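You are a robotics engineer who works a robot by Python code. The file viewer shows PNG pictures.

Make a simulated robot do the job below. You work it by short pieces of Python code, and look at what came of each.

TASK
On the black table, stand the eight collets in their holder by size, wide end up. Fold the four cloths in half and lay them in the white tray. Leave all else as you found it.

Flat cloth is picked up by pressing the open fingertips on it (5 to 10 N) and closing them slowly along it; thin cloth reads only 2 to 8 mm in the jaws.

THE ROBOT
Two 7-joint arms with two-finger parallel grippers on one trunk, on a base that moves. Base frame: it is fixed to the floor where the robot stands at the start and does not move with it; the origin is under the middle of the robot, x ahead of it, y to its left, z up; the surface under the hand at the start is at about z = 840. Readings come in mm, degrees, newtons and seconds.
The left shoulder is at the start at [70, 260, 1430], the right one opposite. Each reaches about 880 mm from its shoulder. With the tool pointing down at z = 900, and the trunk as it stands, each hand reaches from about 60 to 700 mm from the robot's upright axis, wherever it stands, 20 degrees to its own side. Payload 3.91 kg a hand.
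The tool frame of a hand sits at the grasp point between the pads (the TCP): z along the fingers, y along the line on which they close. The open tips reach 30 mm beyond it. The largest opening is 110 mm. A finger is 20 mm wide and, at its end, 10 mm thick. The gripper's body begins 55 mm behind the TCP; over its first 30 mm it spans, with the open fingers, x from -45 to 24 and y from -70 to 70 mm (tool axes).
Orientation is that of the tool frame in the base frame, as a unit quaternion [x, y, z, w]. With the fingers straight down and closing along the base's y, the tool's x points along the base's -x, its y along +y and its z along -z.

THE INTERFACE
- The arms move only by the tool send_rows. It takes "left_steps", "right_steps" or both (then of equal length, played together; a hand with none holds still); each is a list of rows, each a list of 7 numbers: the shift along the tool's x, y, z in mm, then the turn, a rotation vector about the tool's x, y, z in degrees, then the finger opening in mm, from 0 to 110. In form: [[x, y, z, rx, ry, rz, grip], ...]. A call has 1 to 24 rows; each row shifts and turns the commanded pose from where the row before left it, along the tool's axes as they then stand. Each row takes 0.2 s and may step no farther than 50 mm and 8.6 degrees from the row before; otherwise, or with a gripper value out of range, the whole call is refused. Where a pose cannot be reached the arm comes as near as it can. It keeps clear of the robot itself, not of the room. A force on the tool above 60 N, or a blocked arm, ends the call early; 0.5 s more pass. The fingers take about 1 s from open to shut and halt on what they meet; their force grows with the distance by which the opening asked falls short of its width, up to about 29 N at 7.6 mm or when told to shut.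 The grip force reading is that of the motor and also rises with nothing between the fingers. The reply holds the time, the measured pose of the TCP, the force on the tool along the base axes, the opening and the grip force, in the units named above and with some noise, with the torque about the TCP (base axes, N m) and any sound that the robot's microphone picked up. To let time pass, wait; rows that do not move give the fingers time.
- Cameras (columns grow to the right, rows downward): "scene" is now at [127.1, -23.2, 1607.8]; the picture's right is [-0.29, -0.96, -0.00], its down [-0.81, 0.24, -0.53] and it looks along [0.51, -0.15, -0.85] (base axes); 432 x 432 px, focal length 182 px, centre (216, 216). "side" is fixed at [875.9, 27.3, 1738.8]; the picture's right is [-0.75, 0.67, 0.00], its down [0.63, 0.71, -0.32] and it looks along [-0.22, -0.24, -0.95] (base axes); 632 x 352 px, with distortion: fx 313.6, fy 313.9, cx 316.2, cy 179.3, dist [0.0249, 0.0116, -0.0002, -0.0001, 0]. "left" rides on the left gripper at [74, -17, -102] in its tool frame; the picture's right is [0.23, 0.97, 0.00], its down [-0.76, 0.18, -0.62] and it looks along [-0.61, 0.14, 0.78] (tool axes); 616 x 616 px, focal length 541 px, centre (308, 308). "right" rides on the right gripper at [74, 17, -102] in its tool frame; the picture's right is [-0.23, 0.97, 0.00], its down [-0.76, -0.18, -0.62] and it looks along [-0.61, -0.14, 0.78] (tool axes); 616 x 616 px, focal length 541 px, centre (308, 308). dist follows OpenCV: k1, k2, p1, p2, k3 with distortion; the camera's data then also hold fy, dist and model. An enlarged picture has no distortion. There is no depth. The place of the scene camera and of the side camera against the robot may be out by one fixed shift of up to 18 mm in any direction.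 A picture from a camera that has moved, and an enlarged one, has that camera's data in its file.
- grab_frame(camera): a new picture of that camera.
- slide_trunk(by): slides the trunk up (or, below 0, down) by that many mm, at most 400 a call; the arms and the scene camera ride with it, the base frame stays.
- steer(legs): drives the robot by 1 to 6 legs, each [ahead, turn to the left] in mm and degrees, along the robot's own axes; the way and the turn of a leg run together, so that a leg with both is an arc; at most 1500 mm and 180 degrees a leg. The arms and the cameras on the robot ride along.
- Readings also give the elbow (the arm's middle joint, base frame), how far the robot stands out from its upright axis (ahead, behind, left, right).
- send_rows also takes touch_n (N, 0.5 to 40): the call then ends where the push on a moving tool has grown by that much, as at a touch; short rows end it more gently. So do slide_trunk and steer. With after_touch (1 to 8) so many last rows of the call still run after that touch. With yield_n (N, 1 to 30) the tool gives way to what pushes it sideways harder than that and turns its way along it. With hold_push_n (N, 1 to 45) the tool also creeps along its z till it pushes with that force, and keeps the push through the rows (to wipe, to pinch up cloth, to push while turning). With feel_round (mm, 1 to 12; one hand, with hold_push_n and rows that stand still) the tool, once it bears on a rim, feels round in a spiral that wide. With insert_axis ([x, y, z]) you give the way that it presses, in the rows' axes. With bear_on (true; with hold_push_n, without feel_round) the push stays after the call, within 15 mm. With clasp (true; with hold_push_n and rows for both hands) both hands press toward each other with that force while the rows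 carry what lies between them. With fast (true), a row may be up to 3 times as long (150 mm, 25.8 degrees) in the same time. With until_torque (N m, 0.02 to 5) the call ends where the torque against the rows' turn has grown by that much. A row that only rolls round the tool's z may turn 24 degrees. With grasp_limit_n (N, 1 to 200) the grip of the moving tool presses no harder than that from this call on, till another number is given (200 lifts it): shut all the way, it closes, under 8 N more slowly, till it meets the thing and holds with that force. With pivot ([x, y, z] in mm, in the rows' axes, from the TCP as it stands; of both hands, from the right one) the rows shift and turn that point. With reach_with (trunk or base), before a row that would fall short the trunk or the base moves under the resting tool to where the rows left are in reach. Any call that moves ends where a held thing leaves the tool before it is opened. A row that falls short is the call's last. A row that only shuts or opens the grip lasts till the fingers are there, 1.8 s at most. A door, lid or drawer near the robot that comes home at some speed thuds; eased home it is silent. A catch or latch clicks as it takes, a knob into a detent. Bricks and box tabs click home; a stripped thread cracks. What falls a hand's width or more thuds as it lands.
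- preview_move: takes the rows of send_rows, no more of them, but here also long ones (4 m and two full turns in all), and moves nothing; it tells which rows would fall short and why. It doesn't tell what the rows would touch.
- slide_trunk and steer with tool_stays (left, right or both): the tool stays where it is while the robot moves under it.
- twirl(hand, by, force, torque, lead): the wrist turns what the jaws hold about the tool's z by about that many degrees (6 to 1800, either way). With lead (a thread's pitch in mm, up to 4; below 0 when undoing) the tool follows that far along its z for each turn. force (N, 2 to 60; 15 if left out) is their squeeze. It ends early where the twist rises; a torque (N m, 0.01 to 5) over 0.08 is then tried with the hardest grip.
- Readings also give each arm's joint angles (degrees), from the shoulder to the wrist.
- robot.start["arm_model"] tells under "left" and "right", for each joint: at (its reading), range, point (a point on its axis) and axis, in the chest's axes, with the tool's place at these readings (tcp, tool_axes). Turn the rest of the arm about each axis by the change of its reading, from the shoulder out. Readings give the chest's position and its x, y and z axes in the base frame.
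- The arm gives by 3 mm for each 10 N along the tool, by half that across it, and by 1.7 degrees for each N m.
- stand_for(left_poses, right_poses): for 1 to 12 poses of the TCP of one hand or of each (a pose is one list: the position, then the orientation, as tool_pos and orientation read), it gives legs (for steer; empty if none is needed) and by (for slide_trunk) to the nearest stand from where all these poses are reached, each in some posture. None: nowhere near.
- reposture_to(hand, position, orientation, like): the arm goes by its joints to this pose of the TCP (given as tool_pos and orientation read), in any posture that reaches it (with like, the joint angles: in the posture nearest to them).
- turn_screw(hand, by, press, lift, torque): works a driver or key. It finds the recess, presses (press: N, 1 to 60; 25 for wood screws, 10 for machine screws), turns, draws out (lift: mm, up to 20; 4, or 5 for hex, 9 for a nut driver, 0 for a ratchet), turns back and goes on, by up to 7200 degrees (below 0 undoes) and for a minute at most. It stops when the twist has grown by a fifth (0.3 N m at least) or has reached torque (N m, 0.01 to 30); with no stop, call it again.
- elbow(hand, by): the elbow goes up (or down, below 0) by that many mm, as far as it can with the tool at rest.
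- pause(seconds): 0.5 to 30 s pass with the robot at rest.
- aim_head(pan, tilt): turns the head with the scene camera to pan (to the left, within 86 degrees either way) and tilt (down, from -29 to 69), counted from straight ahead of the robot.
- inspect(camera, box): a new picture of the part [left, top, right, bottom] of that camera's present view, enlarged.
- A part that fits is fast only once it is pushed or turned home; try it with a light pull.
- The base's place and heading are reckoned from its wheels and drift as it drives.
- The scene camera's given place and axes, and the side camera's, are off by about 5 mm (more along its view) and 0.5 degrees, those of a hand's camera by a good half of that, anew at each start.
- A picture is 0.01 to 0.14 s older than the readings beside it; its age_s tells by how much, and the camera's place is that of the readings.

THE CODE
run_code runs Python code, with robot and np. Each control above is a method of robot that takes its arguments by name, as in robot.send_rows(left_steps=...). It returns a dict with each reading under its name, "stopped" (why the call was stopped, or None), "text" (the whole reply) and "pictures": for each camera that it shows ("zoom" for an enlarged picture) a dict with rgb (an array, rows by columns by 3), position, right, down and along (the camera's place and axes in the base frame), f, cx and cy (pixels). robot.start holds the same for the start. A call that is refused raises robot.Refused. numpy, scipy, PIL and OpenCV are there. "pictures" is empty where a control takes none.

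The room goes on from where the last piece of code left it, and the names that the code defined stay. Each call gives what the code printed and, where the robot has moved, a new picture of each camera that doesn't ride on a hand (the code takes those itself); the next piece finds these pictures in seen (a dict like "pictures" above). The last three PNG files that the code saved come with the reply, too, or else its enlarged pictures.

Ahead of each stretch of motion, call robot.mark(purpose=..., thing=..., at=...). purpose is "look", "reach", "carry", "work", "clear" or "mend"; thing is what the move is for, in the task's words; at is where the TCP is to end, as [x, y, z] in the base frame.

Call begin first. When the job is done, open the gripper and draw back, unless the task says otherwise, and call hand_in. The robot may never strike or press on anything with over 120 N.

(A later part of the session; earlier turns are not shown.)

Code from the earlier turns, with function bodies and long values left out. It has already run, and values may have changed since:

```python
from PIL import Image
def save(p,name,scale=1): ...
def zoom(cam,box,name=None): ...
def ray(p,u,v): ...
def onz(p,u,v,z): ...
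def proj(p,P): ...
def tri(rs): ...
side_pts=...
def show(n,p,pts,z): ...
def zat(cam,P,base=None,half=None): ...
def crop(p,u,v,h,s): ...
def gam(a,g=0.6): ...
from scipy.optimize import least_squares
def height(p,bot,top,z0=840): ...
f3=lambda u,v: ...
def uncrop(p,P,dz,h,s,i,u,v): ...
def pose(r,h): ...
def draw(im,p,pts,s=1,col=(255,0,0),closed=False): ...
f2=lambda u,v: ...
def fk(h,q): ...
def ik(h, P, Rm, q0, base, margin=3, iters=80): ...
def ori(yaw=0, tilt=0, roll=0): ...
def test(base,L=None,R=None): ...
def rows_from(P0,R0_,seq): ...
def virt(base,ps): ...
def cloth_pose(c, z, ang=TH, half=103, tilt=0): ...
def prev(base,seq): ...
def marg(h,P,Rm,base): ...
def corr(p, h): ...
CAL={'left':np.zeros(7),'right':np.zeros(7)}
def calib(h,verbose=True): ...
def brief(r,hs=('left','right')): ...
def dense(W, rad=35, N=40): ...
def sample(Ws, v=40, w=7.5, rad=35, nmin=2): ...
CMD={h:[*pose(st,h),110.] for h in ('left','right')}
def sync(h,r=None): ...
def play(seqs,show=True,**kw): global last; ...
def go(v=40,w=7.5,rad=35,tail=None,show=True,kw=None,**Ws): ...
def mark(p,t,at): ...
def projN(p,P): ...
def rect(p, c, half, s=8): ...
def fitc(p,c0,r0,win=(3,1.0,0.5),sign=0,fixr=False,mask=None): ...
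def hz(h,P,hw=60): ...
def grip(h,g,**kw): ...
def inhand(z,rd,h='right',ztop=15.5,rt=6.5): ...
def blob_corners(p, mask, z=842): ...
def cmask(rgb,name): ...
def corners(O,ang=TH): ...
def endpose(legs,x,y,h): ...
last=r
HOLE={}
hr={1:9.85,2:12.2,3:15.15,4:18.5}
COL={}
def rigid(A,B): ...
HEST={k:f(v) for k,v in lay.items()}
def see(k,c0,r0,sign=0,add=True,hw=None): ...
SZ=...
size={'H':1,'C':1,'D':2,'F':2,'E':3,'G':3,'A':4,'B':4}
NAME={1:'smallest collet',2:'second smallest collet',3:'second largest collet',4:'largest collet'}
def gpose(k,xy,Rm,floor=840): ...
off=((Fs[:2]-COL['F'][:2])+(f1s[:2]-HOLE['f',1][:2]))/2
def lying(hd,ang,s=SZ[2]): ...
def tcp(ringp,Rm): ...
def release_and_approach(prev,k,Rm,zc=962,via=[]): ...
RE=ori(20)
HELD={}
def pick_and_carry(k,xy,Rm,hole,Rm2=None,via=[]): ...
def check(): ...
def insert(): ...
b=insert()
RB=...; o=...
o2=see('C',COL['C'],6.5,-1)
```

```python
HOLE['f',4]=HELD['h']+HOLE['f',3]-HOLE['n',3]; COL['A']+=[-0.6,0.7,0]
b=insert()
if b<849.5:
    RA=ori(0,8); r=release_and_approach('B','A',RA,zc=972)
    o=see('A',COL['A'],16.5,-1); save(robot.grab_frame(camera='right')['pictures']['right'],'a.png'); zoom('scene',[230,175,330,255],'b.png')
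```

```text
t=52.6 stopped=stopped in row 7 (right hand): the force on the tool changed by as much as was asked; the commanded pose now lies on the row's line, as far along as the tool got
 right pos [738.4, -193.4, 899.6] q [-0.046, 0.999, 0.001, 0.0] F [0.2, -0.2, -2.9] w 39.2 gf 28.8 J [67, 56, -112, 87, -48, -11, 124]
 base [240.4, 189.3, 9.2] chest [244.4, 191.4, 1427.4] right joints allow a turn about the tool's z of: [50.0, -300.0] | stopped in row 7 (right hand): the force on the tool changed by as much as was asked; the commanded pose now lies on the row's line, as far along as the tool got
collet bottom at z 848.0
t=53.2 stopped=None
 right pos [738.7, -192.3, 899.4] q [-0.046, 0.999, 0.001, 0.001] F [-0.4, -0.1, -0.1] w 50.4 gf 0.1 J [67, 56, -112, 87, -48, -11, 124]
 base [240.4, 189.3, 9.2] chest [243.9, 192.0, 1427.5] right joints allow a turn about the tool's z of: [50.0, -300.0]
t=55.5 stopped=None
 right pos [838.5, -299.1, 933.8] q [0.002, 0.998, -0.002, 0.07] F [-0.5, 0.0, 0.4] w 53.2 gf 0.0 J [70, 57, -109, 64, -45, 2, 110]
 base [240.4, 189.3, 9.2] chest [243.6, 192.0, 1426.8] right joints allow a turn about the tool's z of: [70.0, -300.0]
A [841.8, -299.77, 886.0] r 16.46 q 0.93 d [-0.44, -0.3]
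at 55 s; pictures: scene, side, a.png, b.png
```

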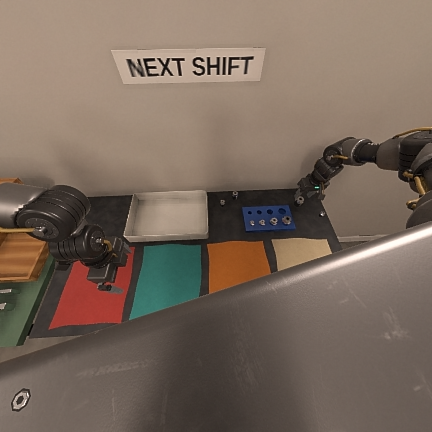

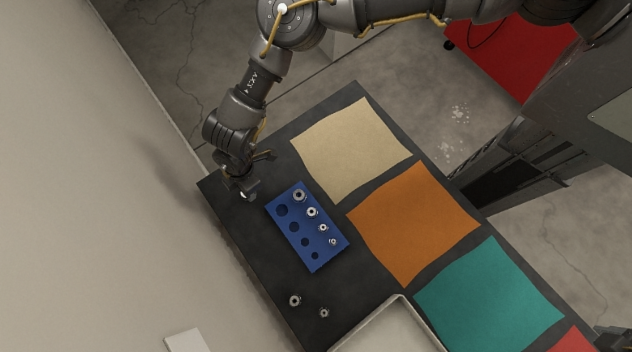

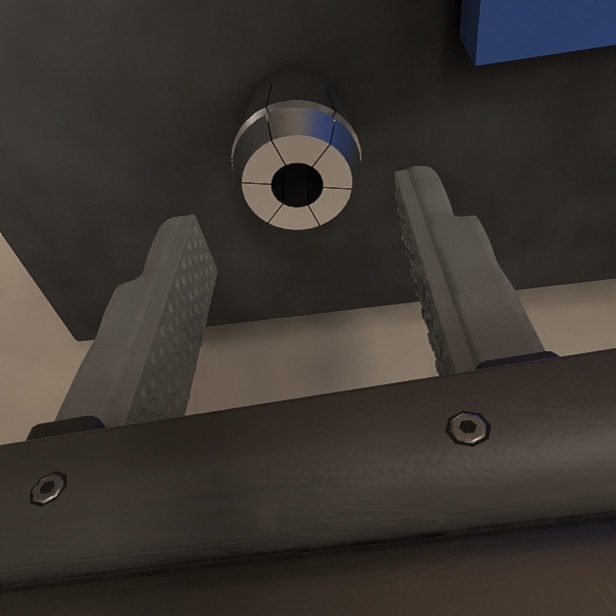

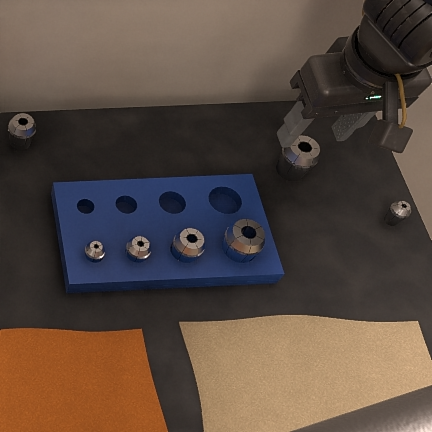

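```python
pick_and_carry('A',o[0],RA,('f',4),ori(2,8))
```

```text
t=56.7 stopped=None
 right pos [839.7, -300.1, 890.4] q [0.002, 0.998, -0.002, 0.071] F [0.3, -0.3, 0.2] w 53.2 gf 0.1 J [64, 52, -109, 55, -40, 5, 109]
 base [240.4, 189.3, 9.2] chest [243.8, 191.8, 1426.8] right joints allow a turn about the tool's z of: [340.0, -300.0]
t=58.1 stopped=None
 right pos [839.1, -299.7, 890.1] q [0.002, 0.998, -0.002, 0.07] F [-0.3, 0.5, 0.2] w 39.2 gf 28.5 J [64, 52, -109, 55, -40, 5, 109]
 base [240.4, 189.3, 9.2] chest [244.1, 191.6, 1426.7] right joints allow a turn about the tool's z of: [340.0, -300.0]
in hand [-1.5  0.1  4.4] 16.405079865987506 0.9083333333333333
t=60.1 stopped=None
 right pos [798.6, -197.9, 940.6] q [-0.015, 0.997, -0.002, 0.071] F [0.0, 0.1, -3.0] w 39.2 gf 29.0 J [71, 57, -108, 86, -48, -13, 124]
 base [240.4, 189.3, 9.1] chest [244.7, 191.4, 1427.2] right joints allow a turn about the tool's z of: [50.0, -310.0]
top now [ 800.7 -197.9  936.5] shift [-0.  -0.1  0. ] 16.417427971165054 0.7916666666666666
('f', 4) [799.64, -198.81, 861.0] r 18.42 q 0.67 d [0.0, -0.33]
to correct [-1.1 -0.9]
at 60 s; pictures: scene, side, a.png
```

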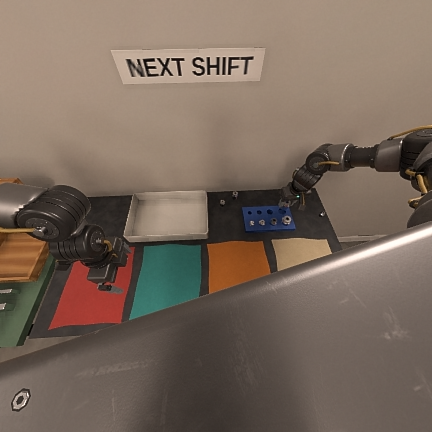

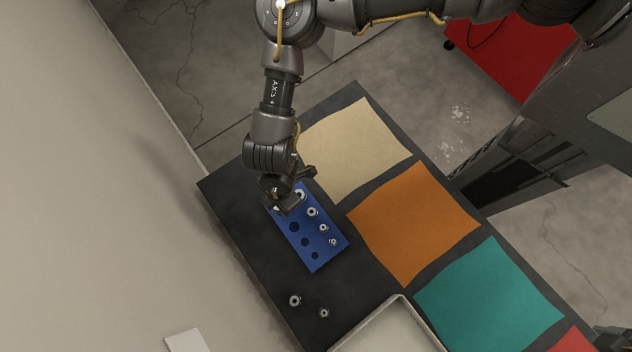

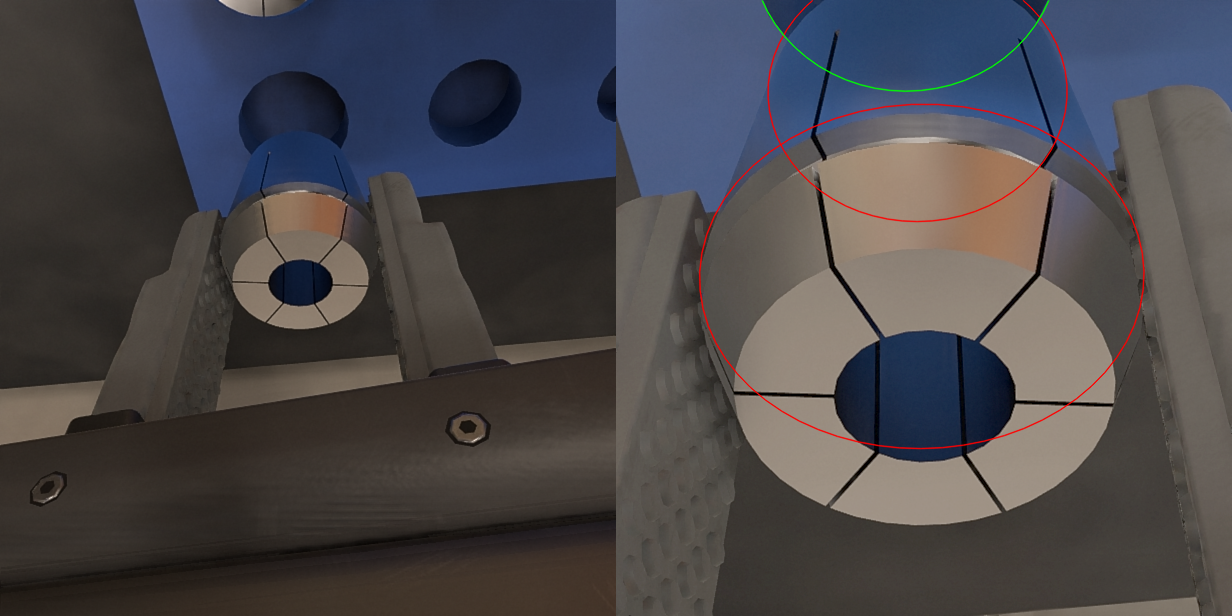

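```python
b=insert()
if b<849.5:
    RC=ori(-5); r=release_and_approach('A','C',RC,zc=972)
    o=see('C',COL['C'],6.5,-1); save(robot.grab_frame(camera='right')['pictures']['right'],'a.png'); zoom('scene',[230,175,330,255],'b.png')
```

```text
t=62.8 stopped=stopped in row 7 (right hand): the force on the tool changed by as much as was asked; the commanded pose now lies on the row's line, as far along as the tool got
 right pos [796.7, -199.6, 898.1] q [-0.016, 0.997, -0.001, 0.072] F [-0.5, 0.7, -1.7] w 39.2 gf 28.2 J [65, 54, -108, 80, -43, -12, 122]
 base [240.4, 189.3, 9.2] chest [244.2, 191.6, 1427.1] right joints allow a turn about the tool's z of: [60.0, -310.0] | stopped in row 7 (right hand): the force on the tool changed by as much as was asked; the commanded pose now lies on the row's line, as far along as the tool got
collet bottom at z 848.0
t=63.8 stopped=None
 right pos [797.1, -198.7, 897.8] q [-0.015, 0.997, -0.002, 0.072] F [-0.2, 0.0, 0.1] w 50.4 gf 0.0 J [65, 54, -108, 80, -43, -12, 122]
 base [240.4, 189.3, 9.2] chest [243.8, 191.8, 1427.2] right joints allow a turn about the tool's z of: [60.0, -310.0]
t=66.4 stopped=None
 right pos [758.7, -387.0, 929.8] q [0.045, 0.999, 0.002, -0.002] F [0.0, 0.1, 0.2] w 35.2 gf 0.1 J [65, 64, -107, 60, -50, 10, 105]
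 base [240.4, 189.3, 9.2] chest [243.8, 191.9, 1427.2] right joints allow a turn about the tool's z of: [80.0, -290.0]
C [758.54, -387.03, 871.5] r 6.5 q 0.72 d [-0.06, 0.01]
at 66 s; pictures: scene, side, a.png, b.png
```

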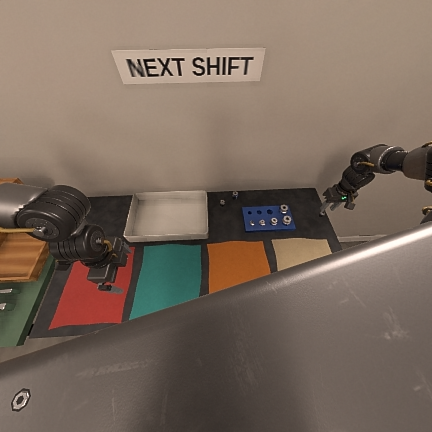

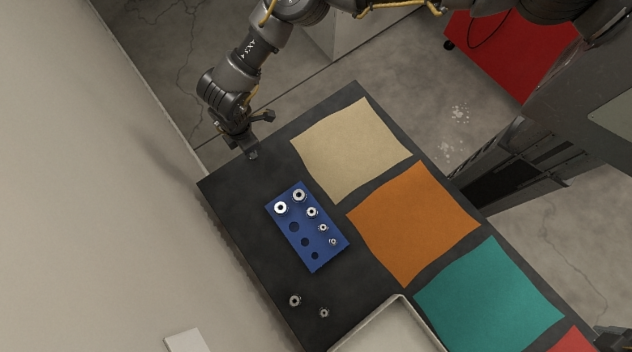

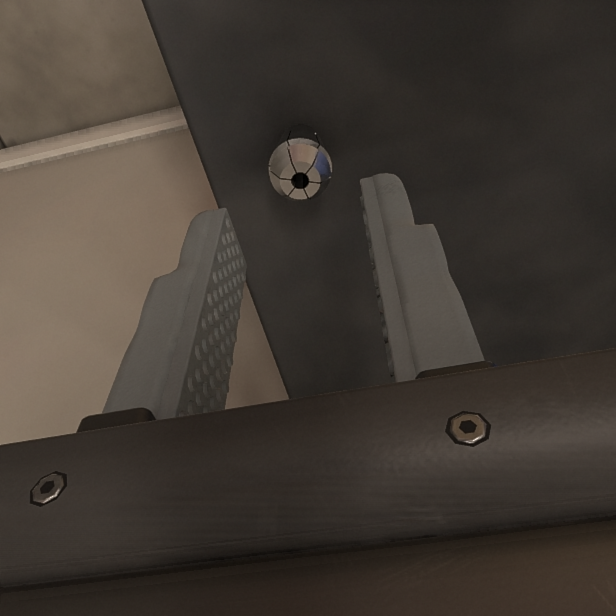

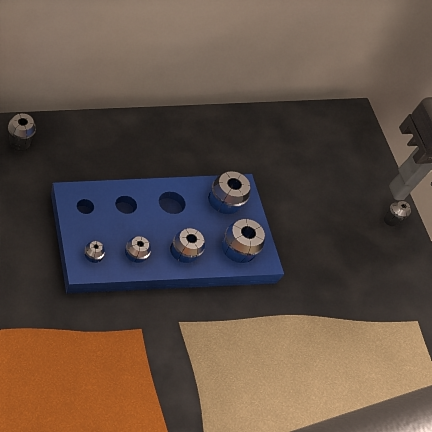

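```python
pick_and_carry('C',o[0],RC,('f',1),ori(10),via=[([770,-300,972],ori(-1),0),([798,-140,972],ori(6),0)])
```

```text
t=67.6 stopped=None
 right pos [757.6, -387.0, 887.4] q [0.045, 0.999, 0.002, -0.002] F [-0.3, 0.0, 0.6] w 32.0 gf 0.0 J [60, 59, -110, 52, -44, 14, 106]
 base [240.4, 189.3, 9.2] chest [243.8, 191.8, 1427.6] right joints allow a turn about the tool's z of: [340.0, -290.0]
t=68.1 stopped=None
 right pos [757.8, -387.1, 886.9] q [0.045, 0.999, 0.002, -0.002] F [-0.1, 0.1, 0.1] w 19.2 gf 28.9 J [60, 59, -110, 52, -44, 14, 106]
 base [240.4, 189.3, 9.2] chest [243.9, 191.7, 1427.5] right joints allow a turn about the tool's z of: [340.0, -290.0]
in hand [-0.7  0.3 15.4] 6.494653777697002 0.7083333333333334
t=71.7 stopped=None
 right pos [812.6, -42.1, 937.9] q [-0.087, 0.996, 0.003, 0.0] F [-0.4, -0.1, -0.4] w 19.2 gf 29.2 J [72, 36, -105, 79, -61, -9, 131]
 base [240.4, 189.3, 9.1] chest [243.7, 191.6, 1427.4] right joints allow a turn about the tool's z of: [50.0, -320.0]
top now [813.4 -41.9 922.5] shift [ 0.2 -0.3  0. ] 6.501128131808796 0.75
('f', 1) [813.46, -41.32, 861.0] r 9.94 q 0.84 d [-0.16, 0.11]
to correct [0.  0.6]
at 72 s; pictures: scene, side, a.png
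```

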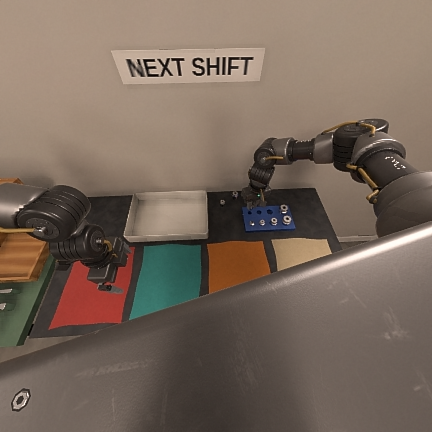

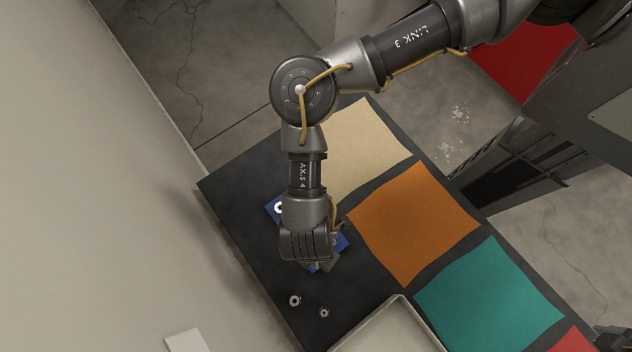

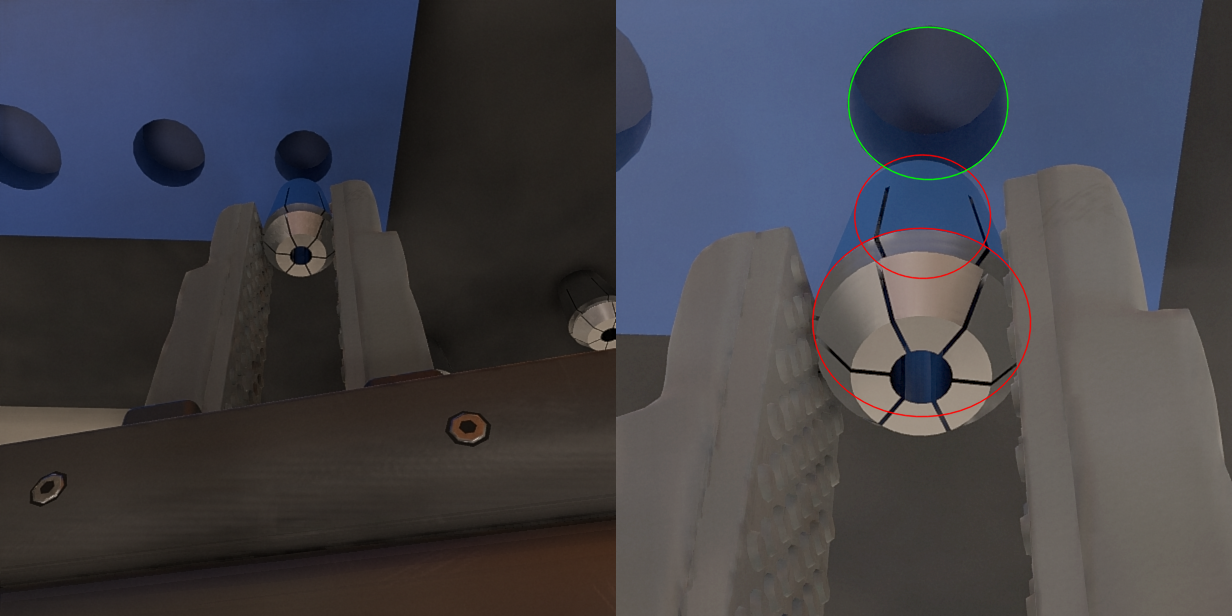

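```python
for k in (('f',2),('f',3)):
    o=see(k,HOLE[k],hr[k[1]])
    if o and o[2]>0.7: HOLE[k]=o[0]
b=insert()
if b<849.5:
    RF=ori(15,8); r=release_and_approach('C','F',RF,zc=958)
    o=see('F',COL['F'],9,-1); save(robot.grab_frame(camera='right')['pictures']['right'],'a.png'); zoom('scene',[205,175,305,255],'b.png')
```

```text
('f', 2) [809.45, -87.28, 861.0] r 12.2 q 0.99 d [-0.25, 0.07]
('f', 3) [804.9, -139.32, 861.0] r 15.11 q 0.62 d [-0.23, 0.15]
t=74.3 stopped=stopped in row 7 (right hand): the force on the tool changed by as much as was asked; the commanded pose now lies on the row's line, as far along as the tool got
 right pos [812.9, -40.7, 895.0] q [-0.087, 0.996, 0.003, -0.001] F [-0.4, -0.2, 0.5] w 19.2 gf 29.6 J [67, 33, -106, 72, -57, -9, 127]
 base [240.4, 189.3, 9.1] chest [244.0, 191.9, 1427.4] right joints allow a turn about the tool's z of: [50.0, -320.0] | stopped in row 7 (right hand): the force on the tool changed by as much as was asked; the commanded pose now lies on the row's line, as far along as the tool got
collet bottom at z 848.1
t=75.5 stopped=None
 right pos [813.1, -40.6, 894.7] q [-0.087, 0.996, 0.003, 0.0] F [0.2, 0.0, 0.1] w 30.4 gf 0.1 J [67, 33, -106, 71, -57, -9, 127]
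 base [240.4, 189.3, 9.2] chest [244.0, 192.0, 1427.4] right joints allow a turn about the tool's z of: [50.0, -320.0]
t=77.6 stopped=None
 right pos [886.8, 79.4, 928.1] q [-0.13, 0.989, 0.005, 0.067] F [0.0, -0.4, 0.3] w 40.4 gf 0.1 J [71, 17, -104, 57, -57, -9, 124]
 base [240.4, 189.3, 9.1] chest [243.8, 191.6, 1427.4] right joints allow a turn about the tool's z of: [240.0, -320.0]
F [889.99, 80.42, 874.0] r 8.98 q 0.94 d [-0.11, 0.21]
at 78 s; pictures: scene, side, a.png, b.png
```

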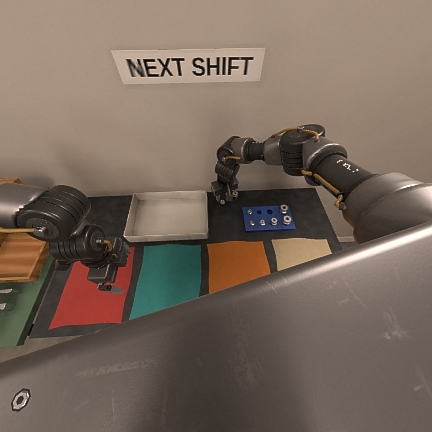

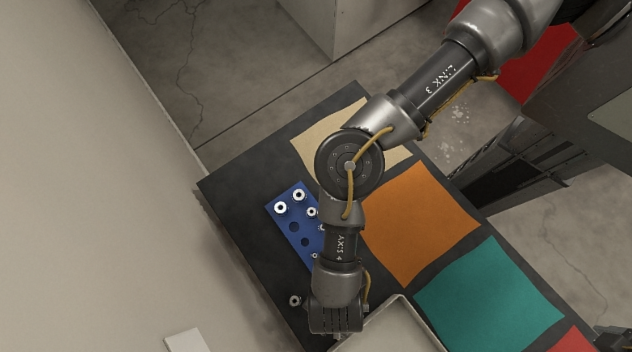

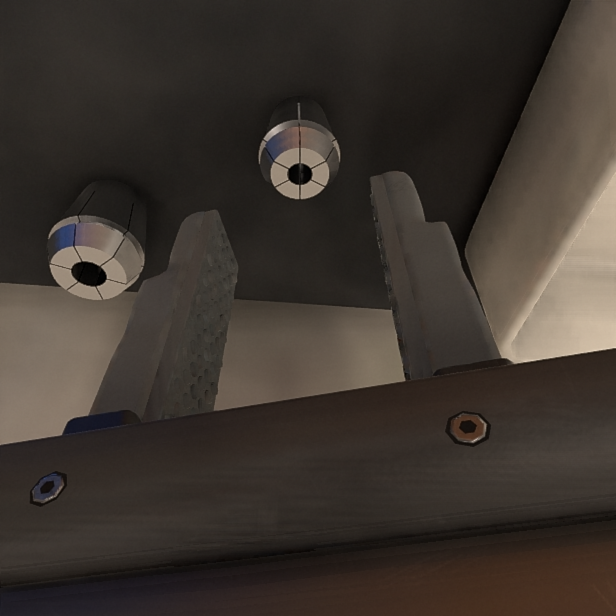

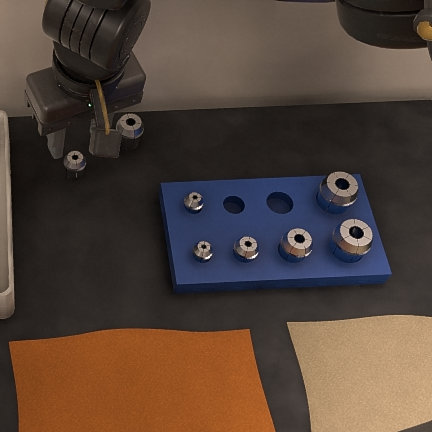

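```python
o2=see('G',COL['G'],12.5,-1)
if o2 and o2[2]>0.6: COL['G']=o2[0]
pc=corr(robot.grab_frame(camera='right')['pictures']['right'],'right'); print('back edge',onz(pc,10,284,840),onz(pc,385,309,840))
pick_and_carry('F',o[0],RF,('f',2),ori(12,8))
```

```text
G [927.12, 8.95, 880.0] r 12.48 q 0.85 d [-0.48, 0.65]
back edge [970.6 -46.7 840. ] [984.6 124.3 840. ]
t=78.7 stopped=None
 right pos [887.0, 79.4, 887.1] q [-0.13, 0.989, 0.005, 0.067] F [-0.3, 0.2, 0.0] w 37.2 gf 0.1 J [67, 14, -106, 47, -53, -7, 120]
 base [240.4, 189.3, 9.2] chest [244.0, 192.2, 1427.4] right joints allow a turn about the tool's z of: [230.0, -320.0]
t=79.2 stopped=None
 right pos [887.3, 79.6, 887.2] q [-0.13, 0.989, 0.005, 0.067] F [0.1, 0.0, 0.5] w 24.4 gf 28.9 J [67, 14, -106, 47, -53, -7, 120]
 base [240.4, 189.3, 9.2] chest [243.9, 192.3, 1427.4] right joints allow a turn about the tool's z of: [230.0, -320.0]
in hand [-1.2 -0.5 13.5] 8.988945401960216 0.8166666666666667
t=81.7 stopped=None
 right pos [806.8, -87.2, 938.3] q [-0.107, 0.992, 0.003, 0.069] F [0.3, -0.1, -0.7] w 24.4 gf 29.0 J [70, 46, -105, 88, -54, -18, 126]
 base [240.4, 189.3, 9.2] chest [244.6, 192.3, 1427.3] right joints allow a turn about the tool's z of: [50.0, -310.0]
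top now [809.7 -87.1 925.1] shift [-0.2  0.   0. ] 8.97258503900967 0.8833333333333333
('f', 2) [809.53, -87.07, 861.0] r 12.17 q 0.85 d [0.07, 0.21]
to correct [-0.2  0. ]
at 82 s; pictures: scene, side, a.png
```

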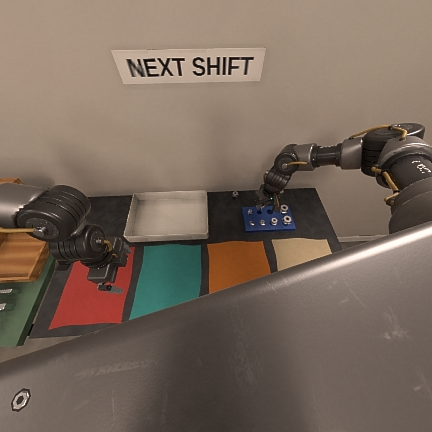

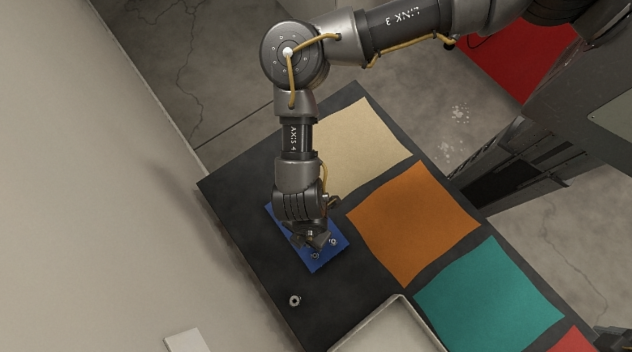

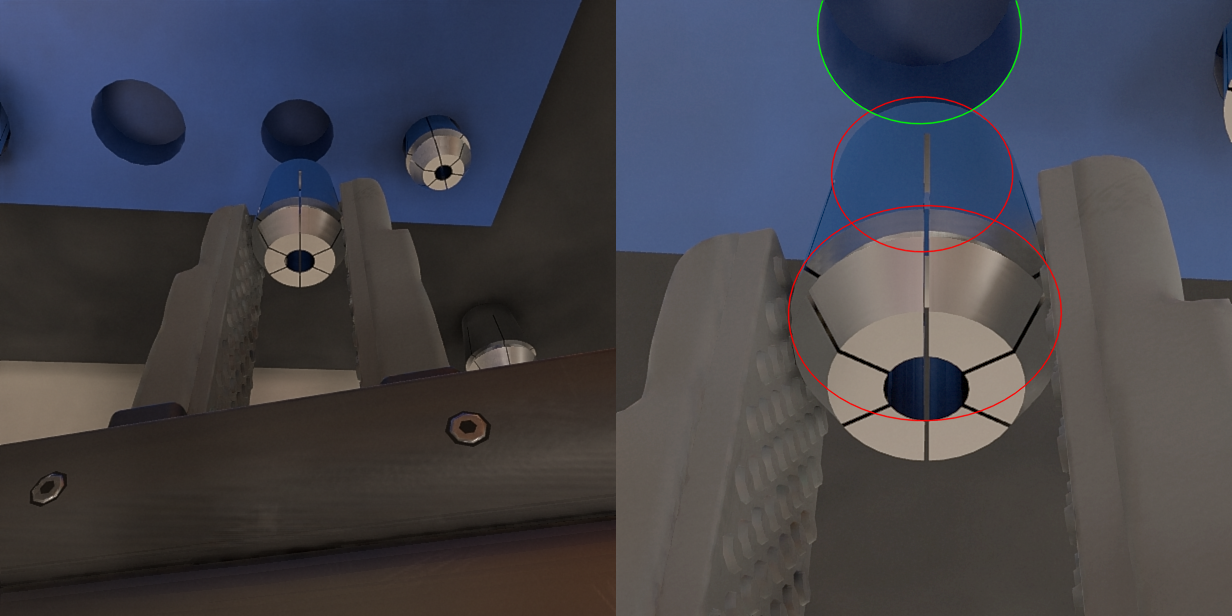

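```python
o=see(('f',3),HOLE['f',3],hr[3]); HOLE['f',3]=o[0]
b=insert()
if b<849.5:
    RG=ori(0,16); r=release_and_approach('F','G',RG,zc=962)
    o=see('G',COL['G'],12.5,-1); save(robot.grab_frame(camera='right')['pictures']['right'],'a.png'); zoom('scene',[205,165,305,255],'b.png')
```

```text
('f', 3) [804.98, -139.04, 861.0] r 15.07 q 1.0 d [-0.14, 0.43]
t=84.3 stopped=stopped in row 7 (right hand): the force on the tool changed by as much as was asked; the commanded pose now lies on the row's line, as far along as the tool got
 right pos [806.6, -88.1, 895.1] q [-0.107, 0.992, 0.004, 0.069] F [-0.2, -0.2, 0.6] w 24.4 gf 28.9 J [65, 43, -105, 81, -48, -18, 122]
 base [240.4, 189.3, 9.2] chest [243.8, 192.0, 1427.3] right joints allow a turn about the tool's z of: [60.0, -310.0] | stopped in row 7 (right hand): the force on the tool changed by as much as was asked; the commanded pose now lies on the row's line, as far along as the tool got
collet bottom at z 847.9
t=84.9 stopped=None
 right pos [805.8, -88.0, 894.8] q [-0.107, 0.992, 0.004, 0.069] F [0.1, 0.0, 0.1] w 35.2 gf 0.1 J [65, 43, -105, 81, -48, -18, 122]
 base [240.4, 189.3, 9.2] chest [243.9, 191.9, 1427.3] right joints allow a turn about the tool's z of: [60.0, -310.0]
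t=87.2 stopped=None
 right pos [921.7, 8.9, 931.4] q [0.003, 0.99, 0.001, 0.138] F [-0.2, -0.1, 0.2] w 45.2 gf 0.1 J [69, 26, -100, 60, -52, -18, 131]
 base [240.4, 189.3, 9.1] chest [243.8, 191.5, 1427.9] right joints allow a turn about the tool's z of: [240.0, -330.0]
G [927.1, 8.99, 880.0] r 12.46 q 0.94 d [-0.03, 0.05]
at 87 s; pictures: scene, side, a.png, b.png
```

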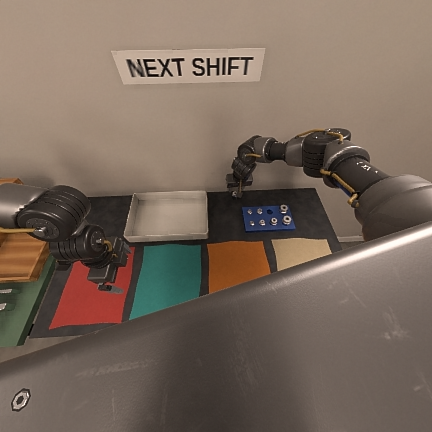

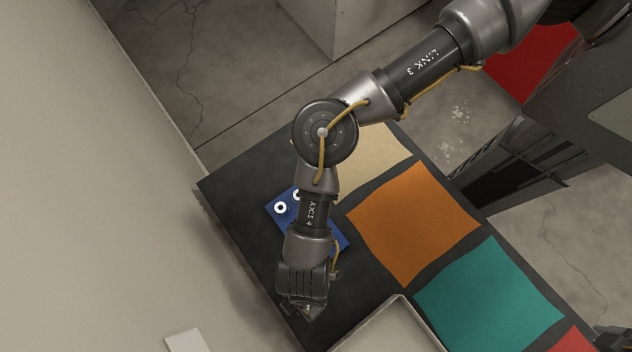

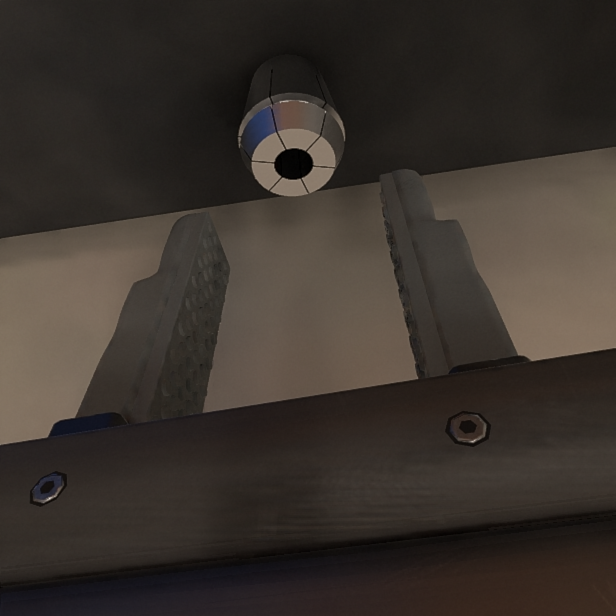

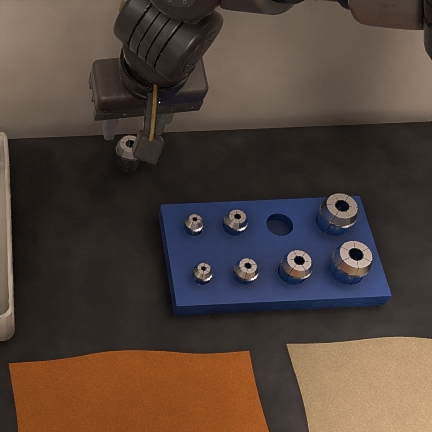

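```python
pick_and_carry('G',o[0],RG,('f',3),ori(0,16))
```

```text
t=88.4 stopped=None
 right pos [921.1, 8.8, 888.4] q [0.003, 0.99, 0.001, 0.138] F [0.0, -0.4, 0.3] w 42.4 gf 0.1 J [65, 22, -103, 51, -46, -14, 128]
 base [240.4, 189.3, 9.2] chest [243.8, 191.8, 1427.9] right joints allow a turn about the tool's z of: [240.0, -330.0]
t=89.7 stopped=None
 right pos [920.9, 9.0, 888.2] q [0.003, 0.99, 0.001, 0.138] F [-0.4, -0.4, 0.7] w 31.6 gf 28.6 J [65, 22, -102, 51, -46, -14, 127]
 base [240.4, 189.3, 9.2] chest [243.8, 192.1, 1427.9] right joints allow a turn about the tool's z of: [240.0, -330.0]
in hand [-3.1  0.2  9.4] 12.42834826811119 0.8666666666666667
t=92.2 stopped=None
 right pos [798.5, -138.9, 938.0] q [0.002, 0.991, 0.001, 0.137] F [0.1, -0.1, -1.4] w 31.6 gf 28.7 J [66, 55, -103, 95, -45, -27, 131]
 base [240.4, 189.3, 9.2] chest [244.8, 192.1, 1426.5] right joints allow a turn about the tool's z of: [50.0, -320.0]
top now [ 804.1 -138.7  929.8] shift [ 0.  -0.1  0. ] 12.43365270383429 0.825
('f', 3) [805.13, -138.96, 861.0] r 15.05 q 0.78 d [0.15, 0.08]
to correct [ 1.  -0.2]
at 92 s; pictures: scene, side, a.png
```

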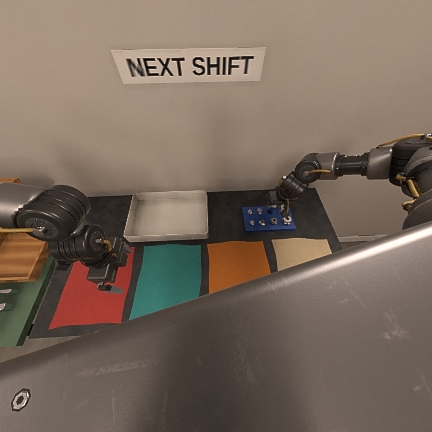

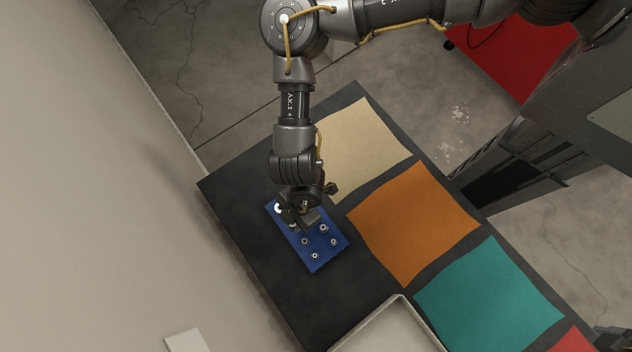

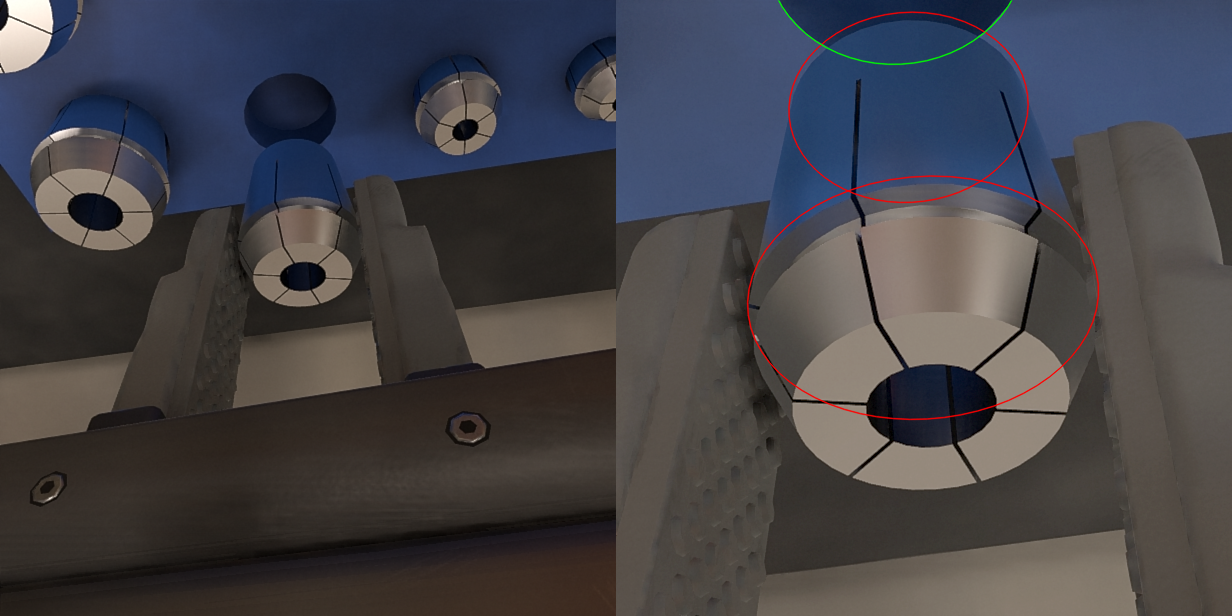

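```python
b=insert()
L2=robot.grab_frame(camera='left')['pictures']['left']; save(L2,'a.png')
Zm1=zoom('scene',[110,180,300,330]); save(Zm1,'b.png',2)
Zm2=zoom('side',[330,150,632,352]); save(Zm2,'c.png',2)
```

```text
t=94.9 stopped=stopped in row 7 (right hand): the force on the tool changed by as much as was asked; the commanded pose now lies on the row's line, as far along as the tool got
 right pos [799.2, -139.8, 896.3] q [0.003, 0.99, 0.002, 0.137] F [0.1, -0.2, -1.9] w 31.6 gf 28.6 J [61, 52, -103, 88, -39, -26, 127]
 base [240.4, 189.3, 9.2] chest [244.2, 191.7, 1426.4] right joints allow a turn about the tool's z of: [50.0, -310.0] | stopped in row 7 (right hand): the force on the tool changed by as much as was asked; the commanded pose now lies on the row's line, as far along as the tool got
collet bottom at z 848.1
at 95 s; pictures: scene, side, a.png, b.png, c.png
```

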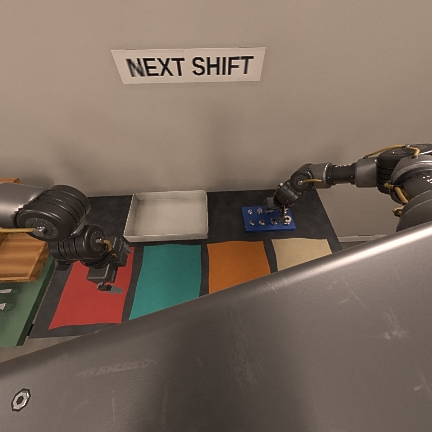

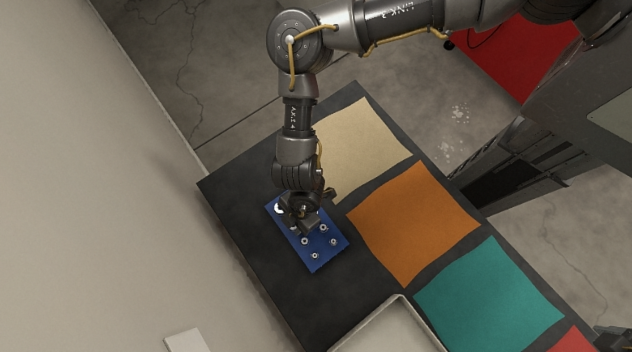

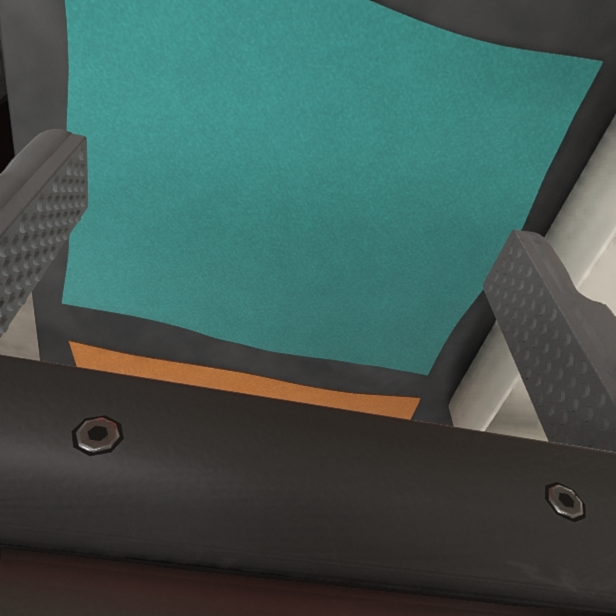

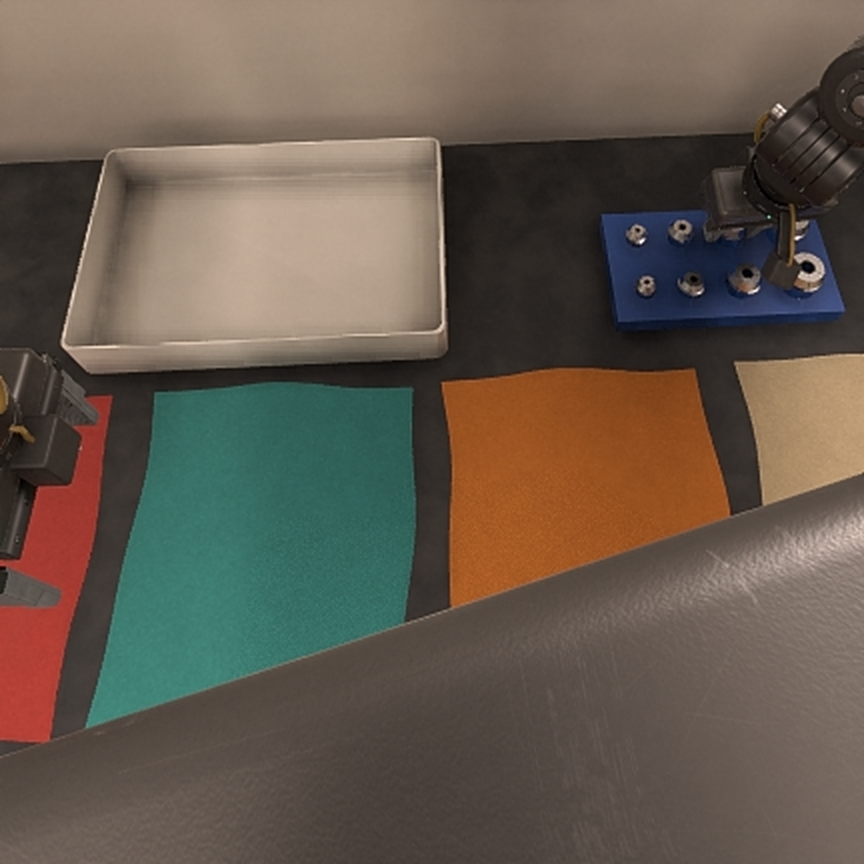

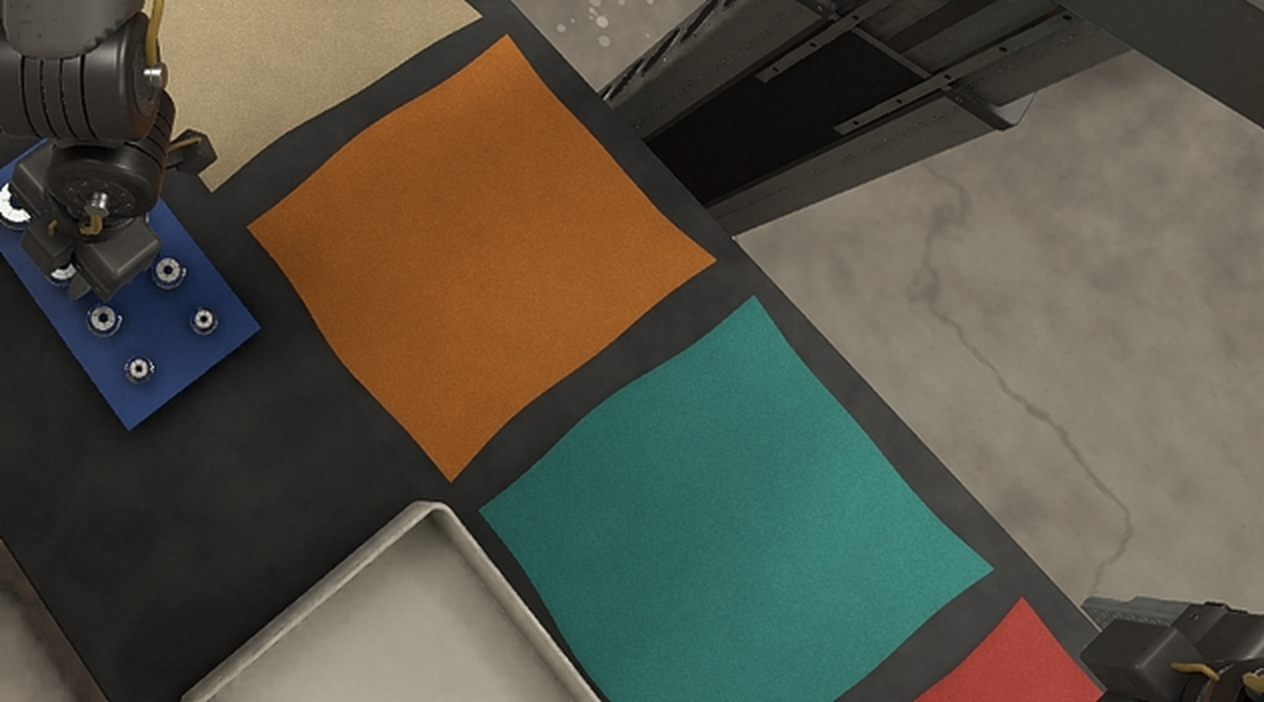

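```python
Lc=corr(L2,'left'); ZCL=841.5
kp={n:onz(Lc,*uv,ZCL) for n,uv in dict(tFL=(602.5,61),tFR=(429,375),tNR=(62,303.5),oNL=(68,340),oFL=(420,398)).items()}; print(kp)
kp.update(n1=[751.9,-35.6,878.5],n2=[747.6,-82.3,881],f1=[813.5,-41.2,878.5],f2=[809.3,-87.5,881],n3=[742.9,-134,887],n4=[737.8,-193,893])
def fitcam(name,obs,sig=(10,0.6)):
    def res(x):
        CAL[name]=x; return np.concatenate([x[:3]/sig[0],x[3:]/sig[1]]+[(proj(corr(p,name),P)-uv)/p['f']*900/1.0 for p,P,uv in obs])
    s=least_squares(res,np.zeros(6)); CAL[name]=s.x; print(name,s.x,'res mm',s.fun[6:])
fitcam('scene',[(Zm1,kp[n],f2(*uv)) for n,uv in dict(tFL=(155,393),tFR=(413,388),oFL=(442,381),n1=(646,283),n2=(693,281),f1=(637,231),f2=(682,227),n3=(747,275),n4=(807,268)).items()])
fitcam('side',[(Zm2,kp[n],f2(*uv)) for n,uv in dict(tFR=(479,511),tNR=(754,295),oNL=(716,261),oFL=(451,482),n1=(204,319),n2=(168,271),f1=(139,370),f2=(102,318)).items()])
ms=corr(Zm1,'scene'); md=corr(Zm2,'side')
print('teal NL',onz(md,*f2(994,569),ZCL),'orange NR',onz(md,*f2(507,34),ZCL),'orange FR',onz(md,*f2(247,227),ZCL),onz(ms,*f2(696,370),ZCL),'red NR',onz(md,*f2(1022,598),ZCL),onz(ms,*f2(50,741),ZCL))
# tray rim height from near-right corner (outer) in both cameras
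print(tri([ray(ms,*f2(445,331)),ray(md,*f2(433,502))]))
for z in (895,900,905):
    print(z,'scene rim',[onz(ms,*f2(*q),z)[:2] for q in [(75,348),(250,341),(435,333),(447,320),(440,146),(430,138),(115,149),(104,160),(62,338)]])
    print('   side rim',[onz(md,*f2(*q),z)[:2] for q in [(452,514),(604,700),(415,512),(188,698)]])
print('floor far edge',[onz(ms,*f2(*q),844)[:2] for q in [(130,182),(425,174)]])
top=np.hstack([rect(ms,[680,330,ZCL],(340,260),1.5),rect(md,[680,330,ZCL],(340,260),1.5)]); Image.fromarray(top).save('a.png')
```

```text
{'tFL': array([718.5, 460.7, 841.5]), 'tFR': array([691.4, 210.8, 841.5]), 'tNR': array([401. , 246.6, 841.5]), 'oNL': array([400.3, 209.7, 841.5]), 'oFL': array([691.4, 182.4, 841.5])}
scene [ 0.9  2.  -2.4 -0.5  0.4  0.5] res mm [ 0.4  1.2 -0.9 -2.6 -1.3  0.8  1.1  0.1  0.8 -1.4  0.8  0.7  0.3  1.5 -0.7 -0.7 -0.4  0.5]
side [  7.7 -10.2   1.    0.2  -0.1   0.3] res mm [-0.5  1.9 -1.4 -1.   0.6 -0.9  0.1  1.8 -0.4 -0.  -0.7 -0.6  0.7 -1.8  1.6  0.3]
teal NL [432.3 497.1 841.5] orange NR [377.6 -41.  841.5] orange FR [668.4 -69.5 841.5] [667.4 -70.8 841.5] red NR [433.9 522.5 841.5] [431.8 526.1 841.5]
(array([720.2, 172.7, 894.1]), [0.0011496238555858214, 0.0011496238556818325])
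895 scene rim [array([751.9, 519.2]), array([735.7, 356.4]), array([719. , 182.4]), array([731.1, 169.5]), array([943.2, 151.2]), array([955.9, 160.7]), array([989.6, 502.1]), array([975.9, 512.6]), array([764.3, 532.5])]
   side rim [array([716.1, 187.3]), array([726.8, 338.4]), array([734.9, 168.6]), array([937.8, 146.9])]
900 scene rim [array([749.2, 516.8]), array([733.1, 355.2]), array([716.5, 182.5]), array([728.5, 169.6]), array([939.1, 151.4]), array([951.7, 160.9]), array([985.2, 499.9]), array([971.6, 510.3]), array([761.6, 530. ])]
   side rim [array([717. , 186.4]), array([727.6, 336.5]), array([735.7, 167.7]), array([937.4, 146.2])]
905 scene rim [array([746.5, 514.5]), array([730.5, 354. ]), array([714.1, 182.5]), array([726. , 169.7]), array([935.1, 151.7]), array([947.6, 161.1]), array([980.9, 497.7]), array([967.3, 508. ]), array([758.8, 527.6])]
   side rim [array([717.8, 185.4]), array([728.4, 334.6]), array([736.4, 166.9]), array([936.9, 145.4])]
floor far edge [array([982.9, 503.7]), array([946.2, 170.3])]
at 95 s; pictures: a.png
```

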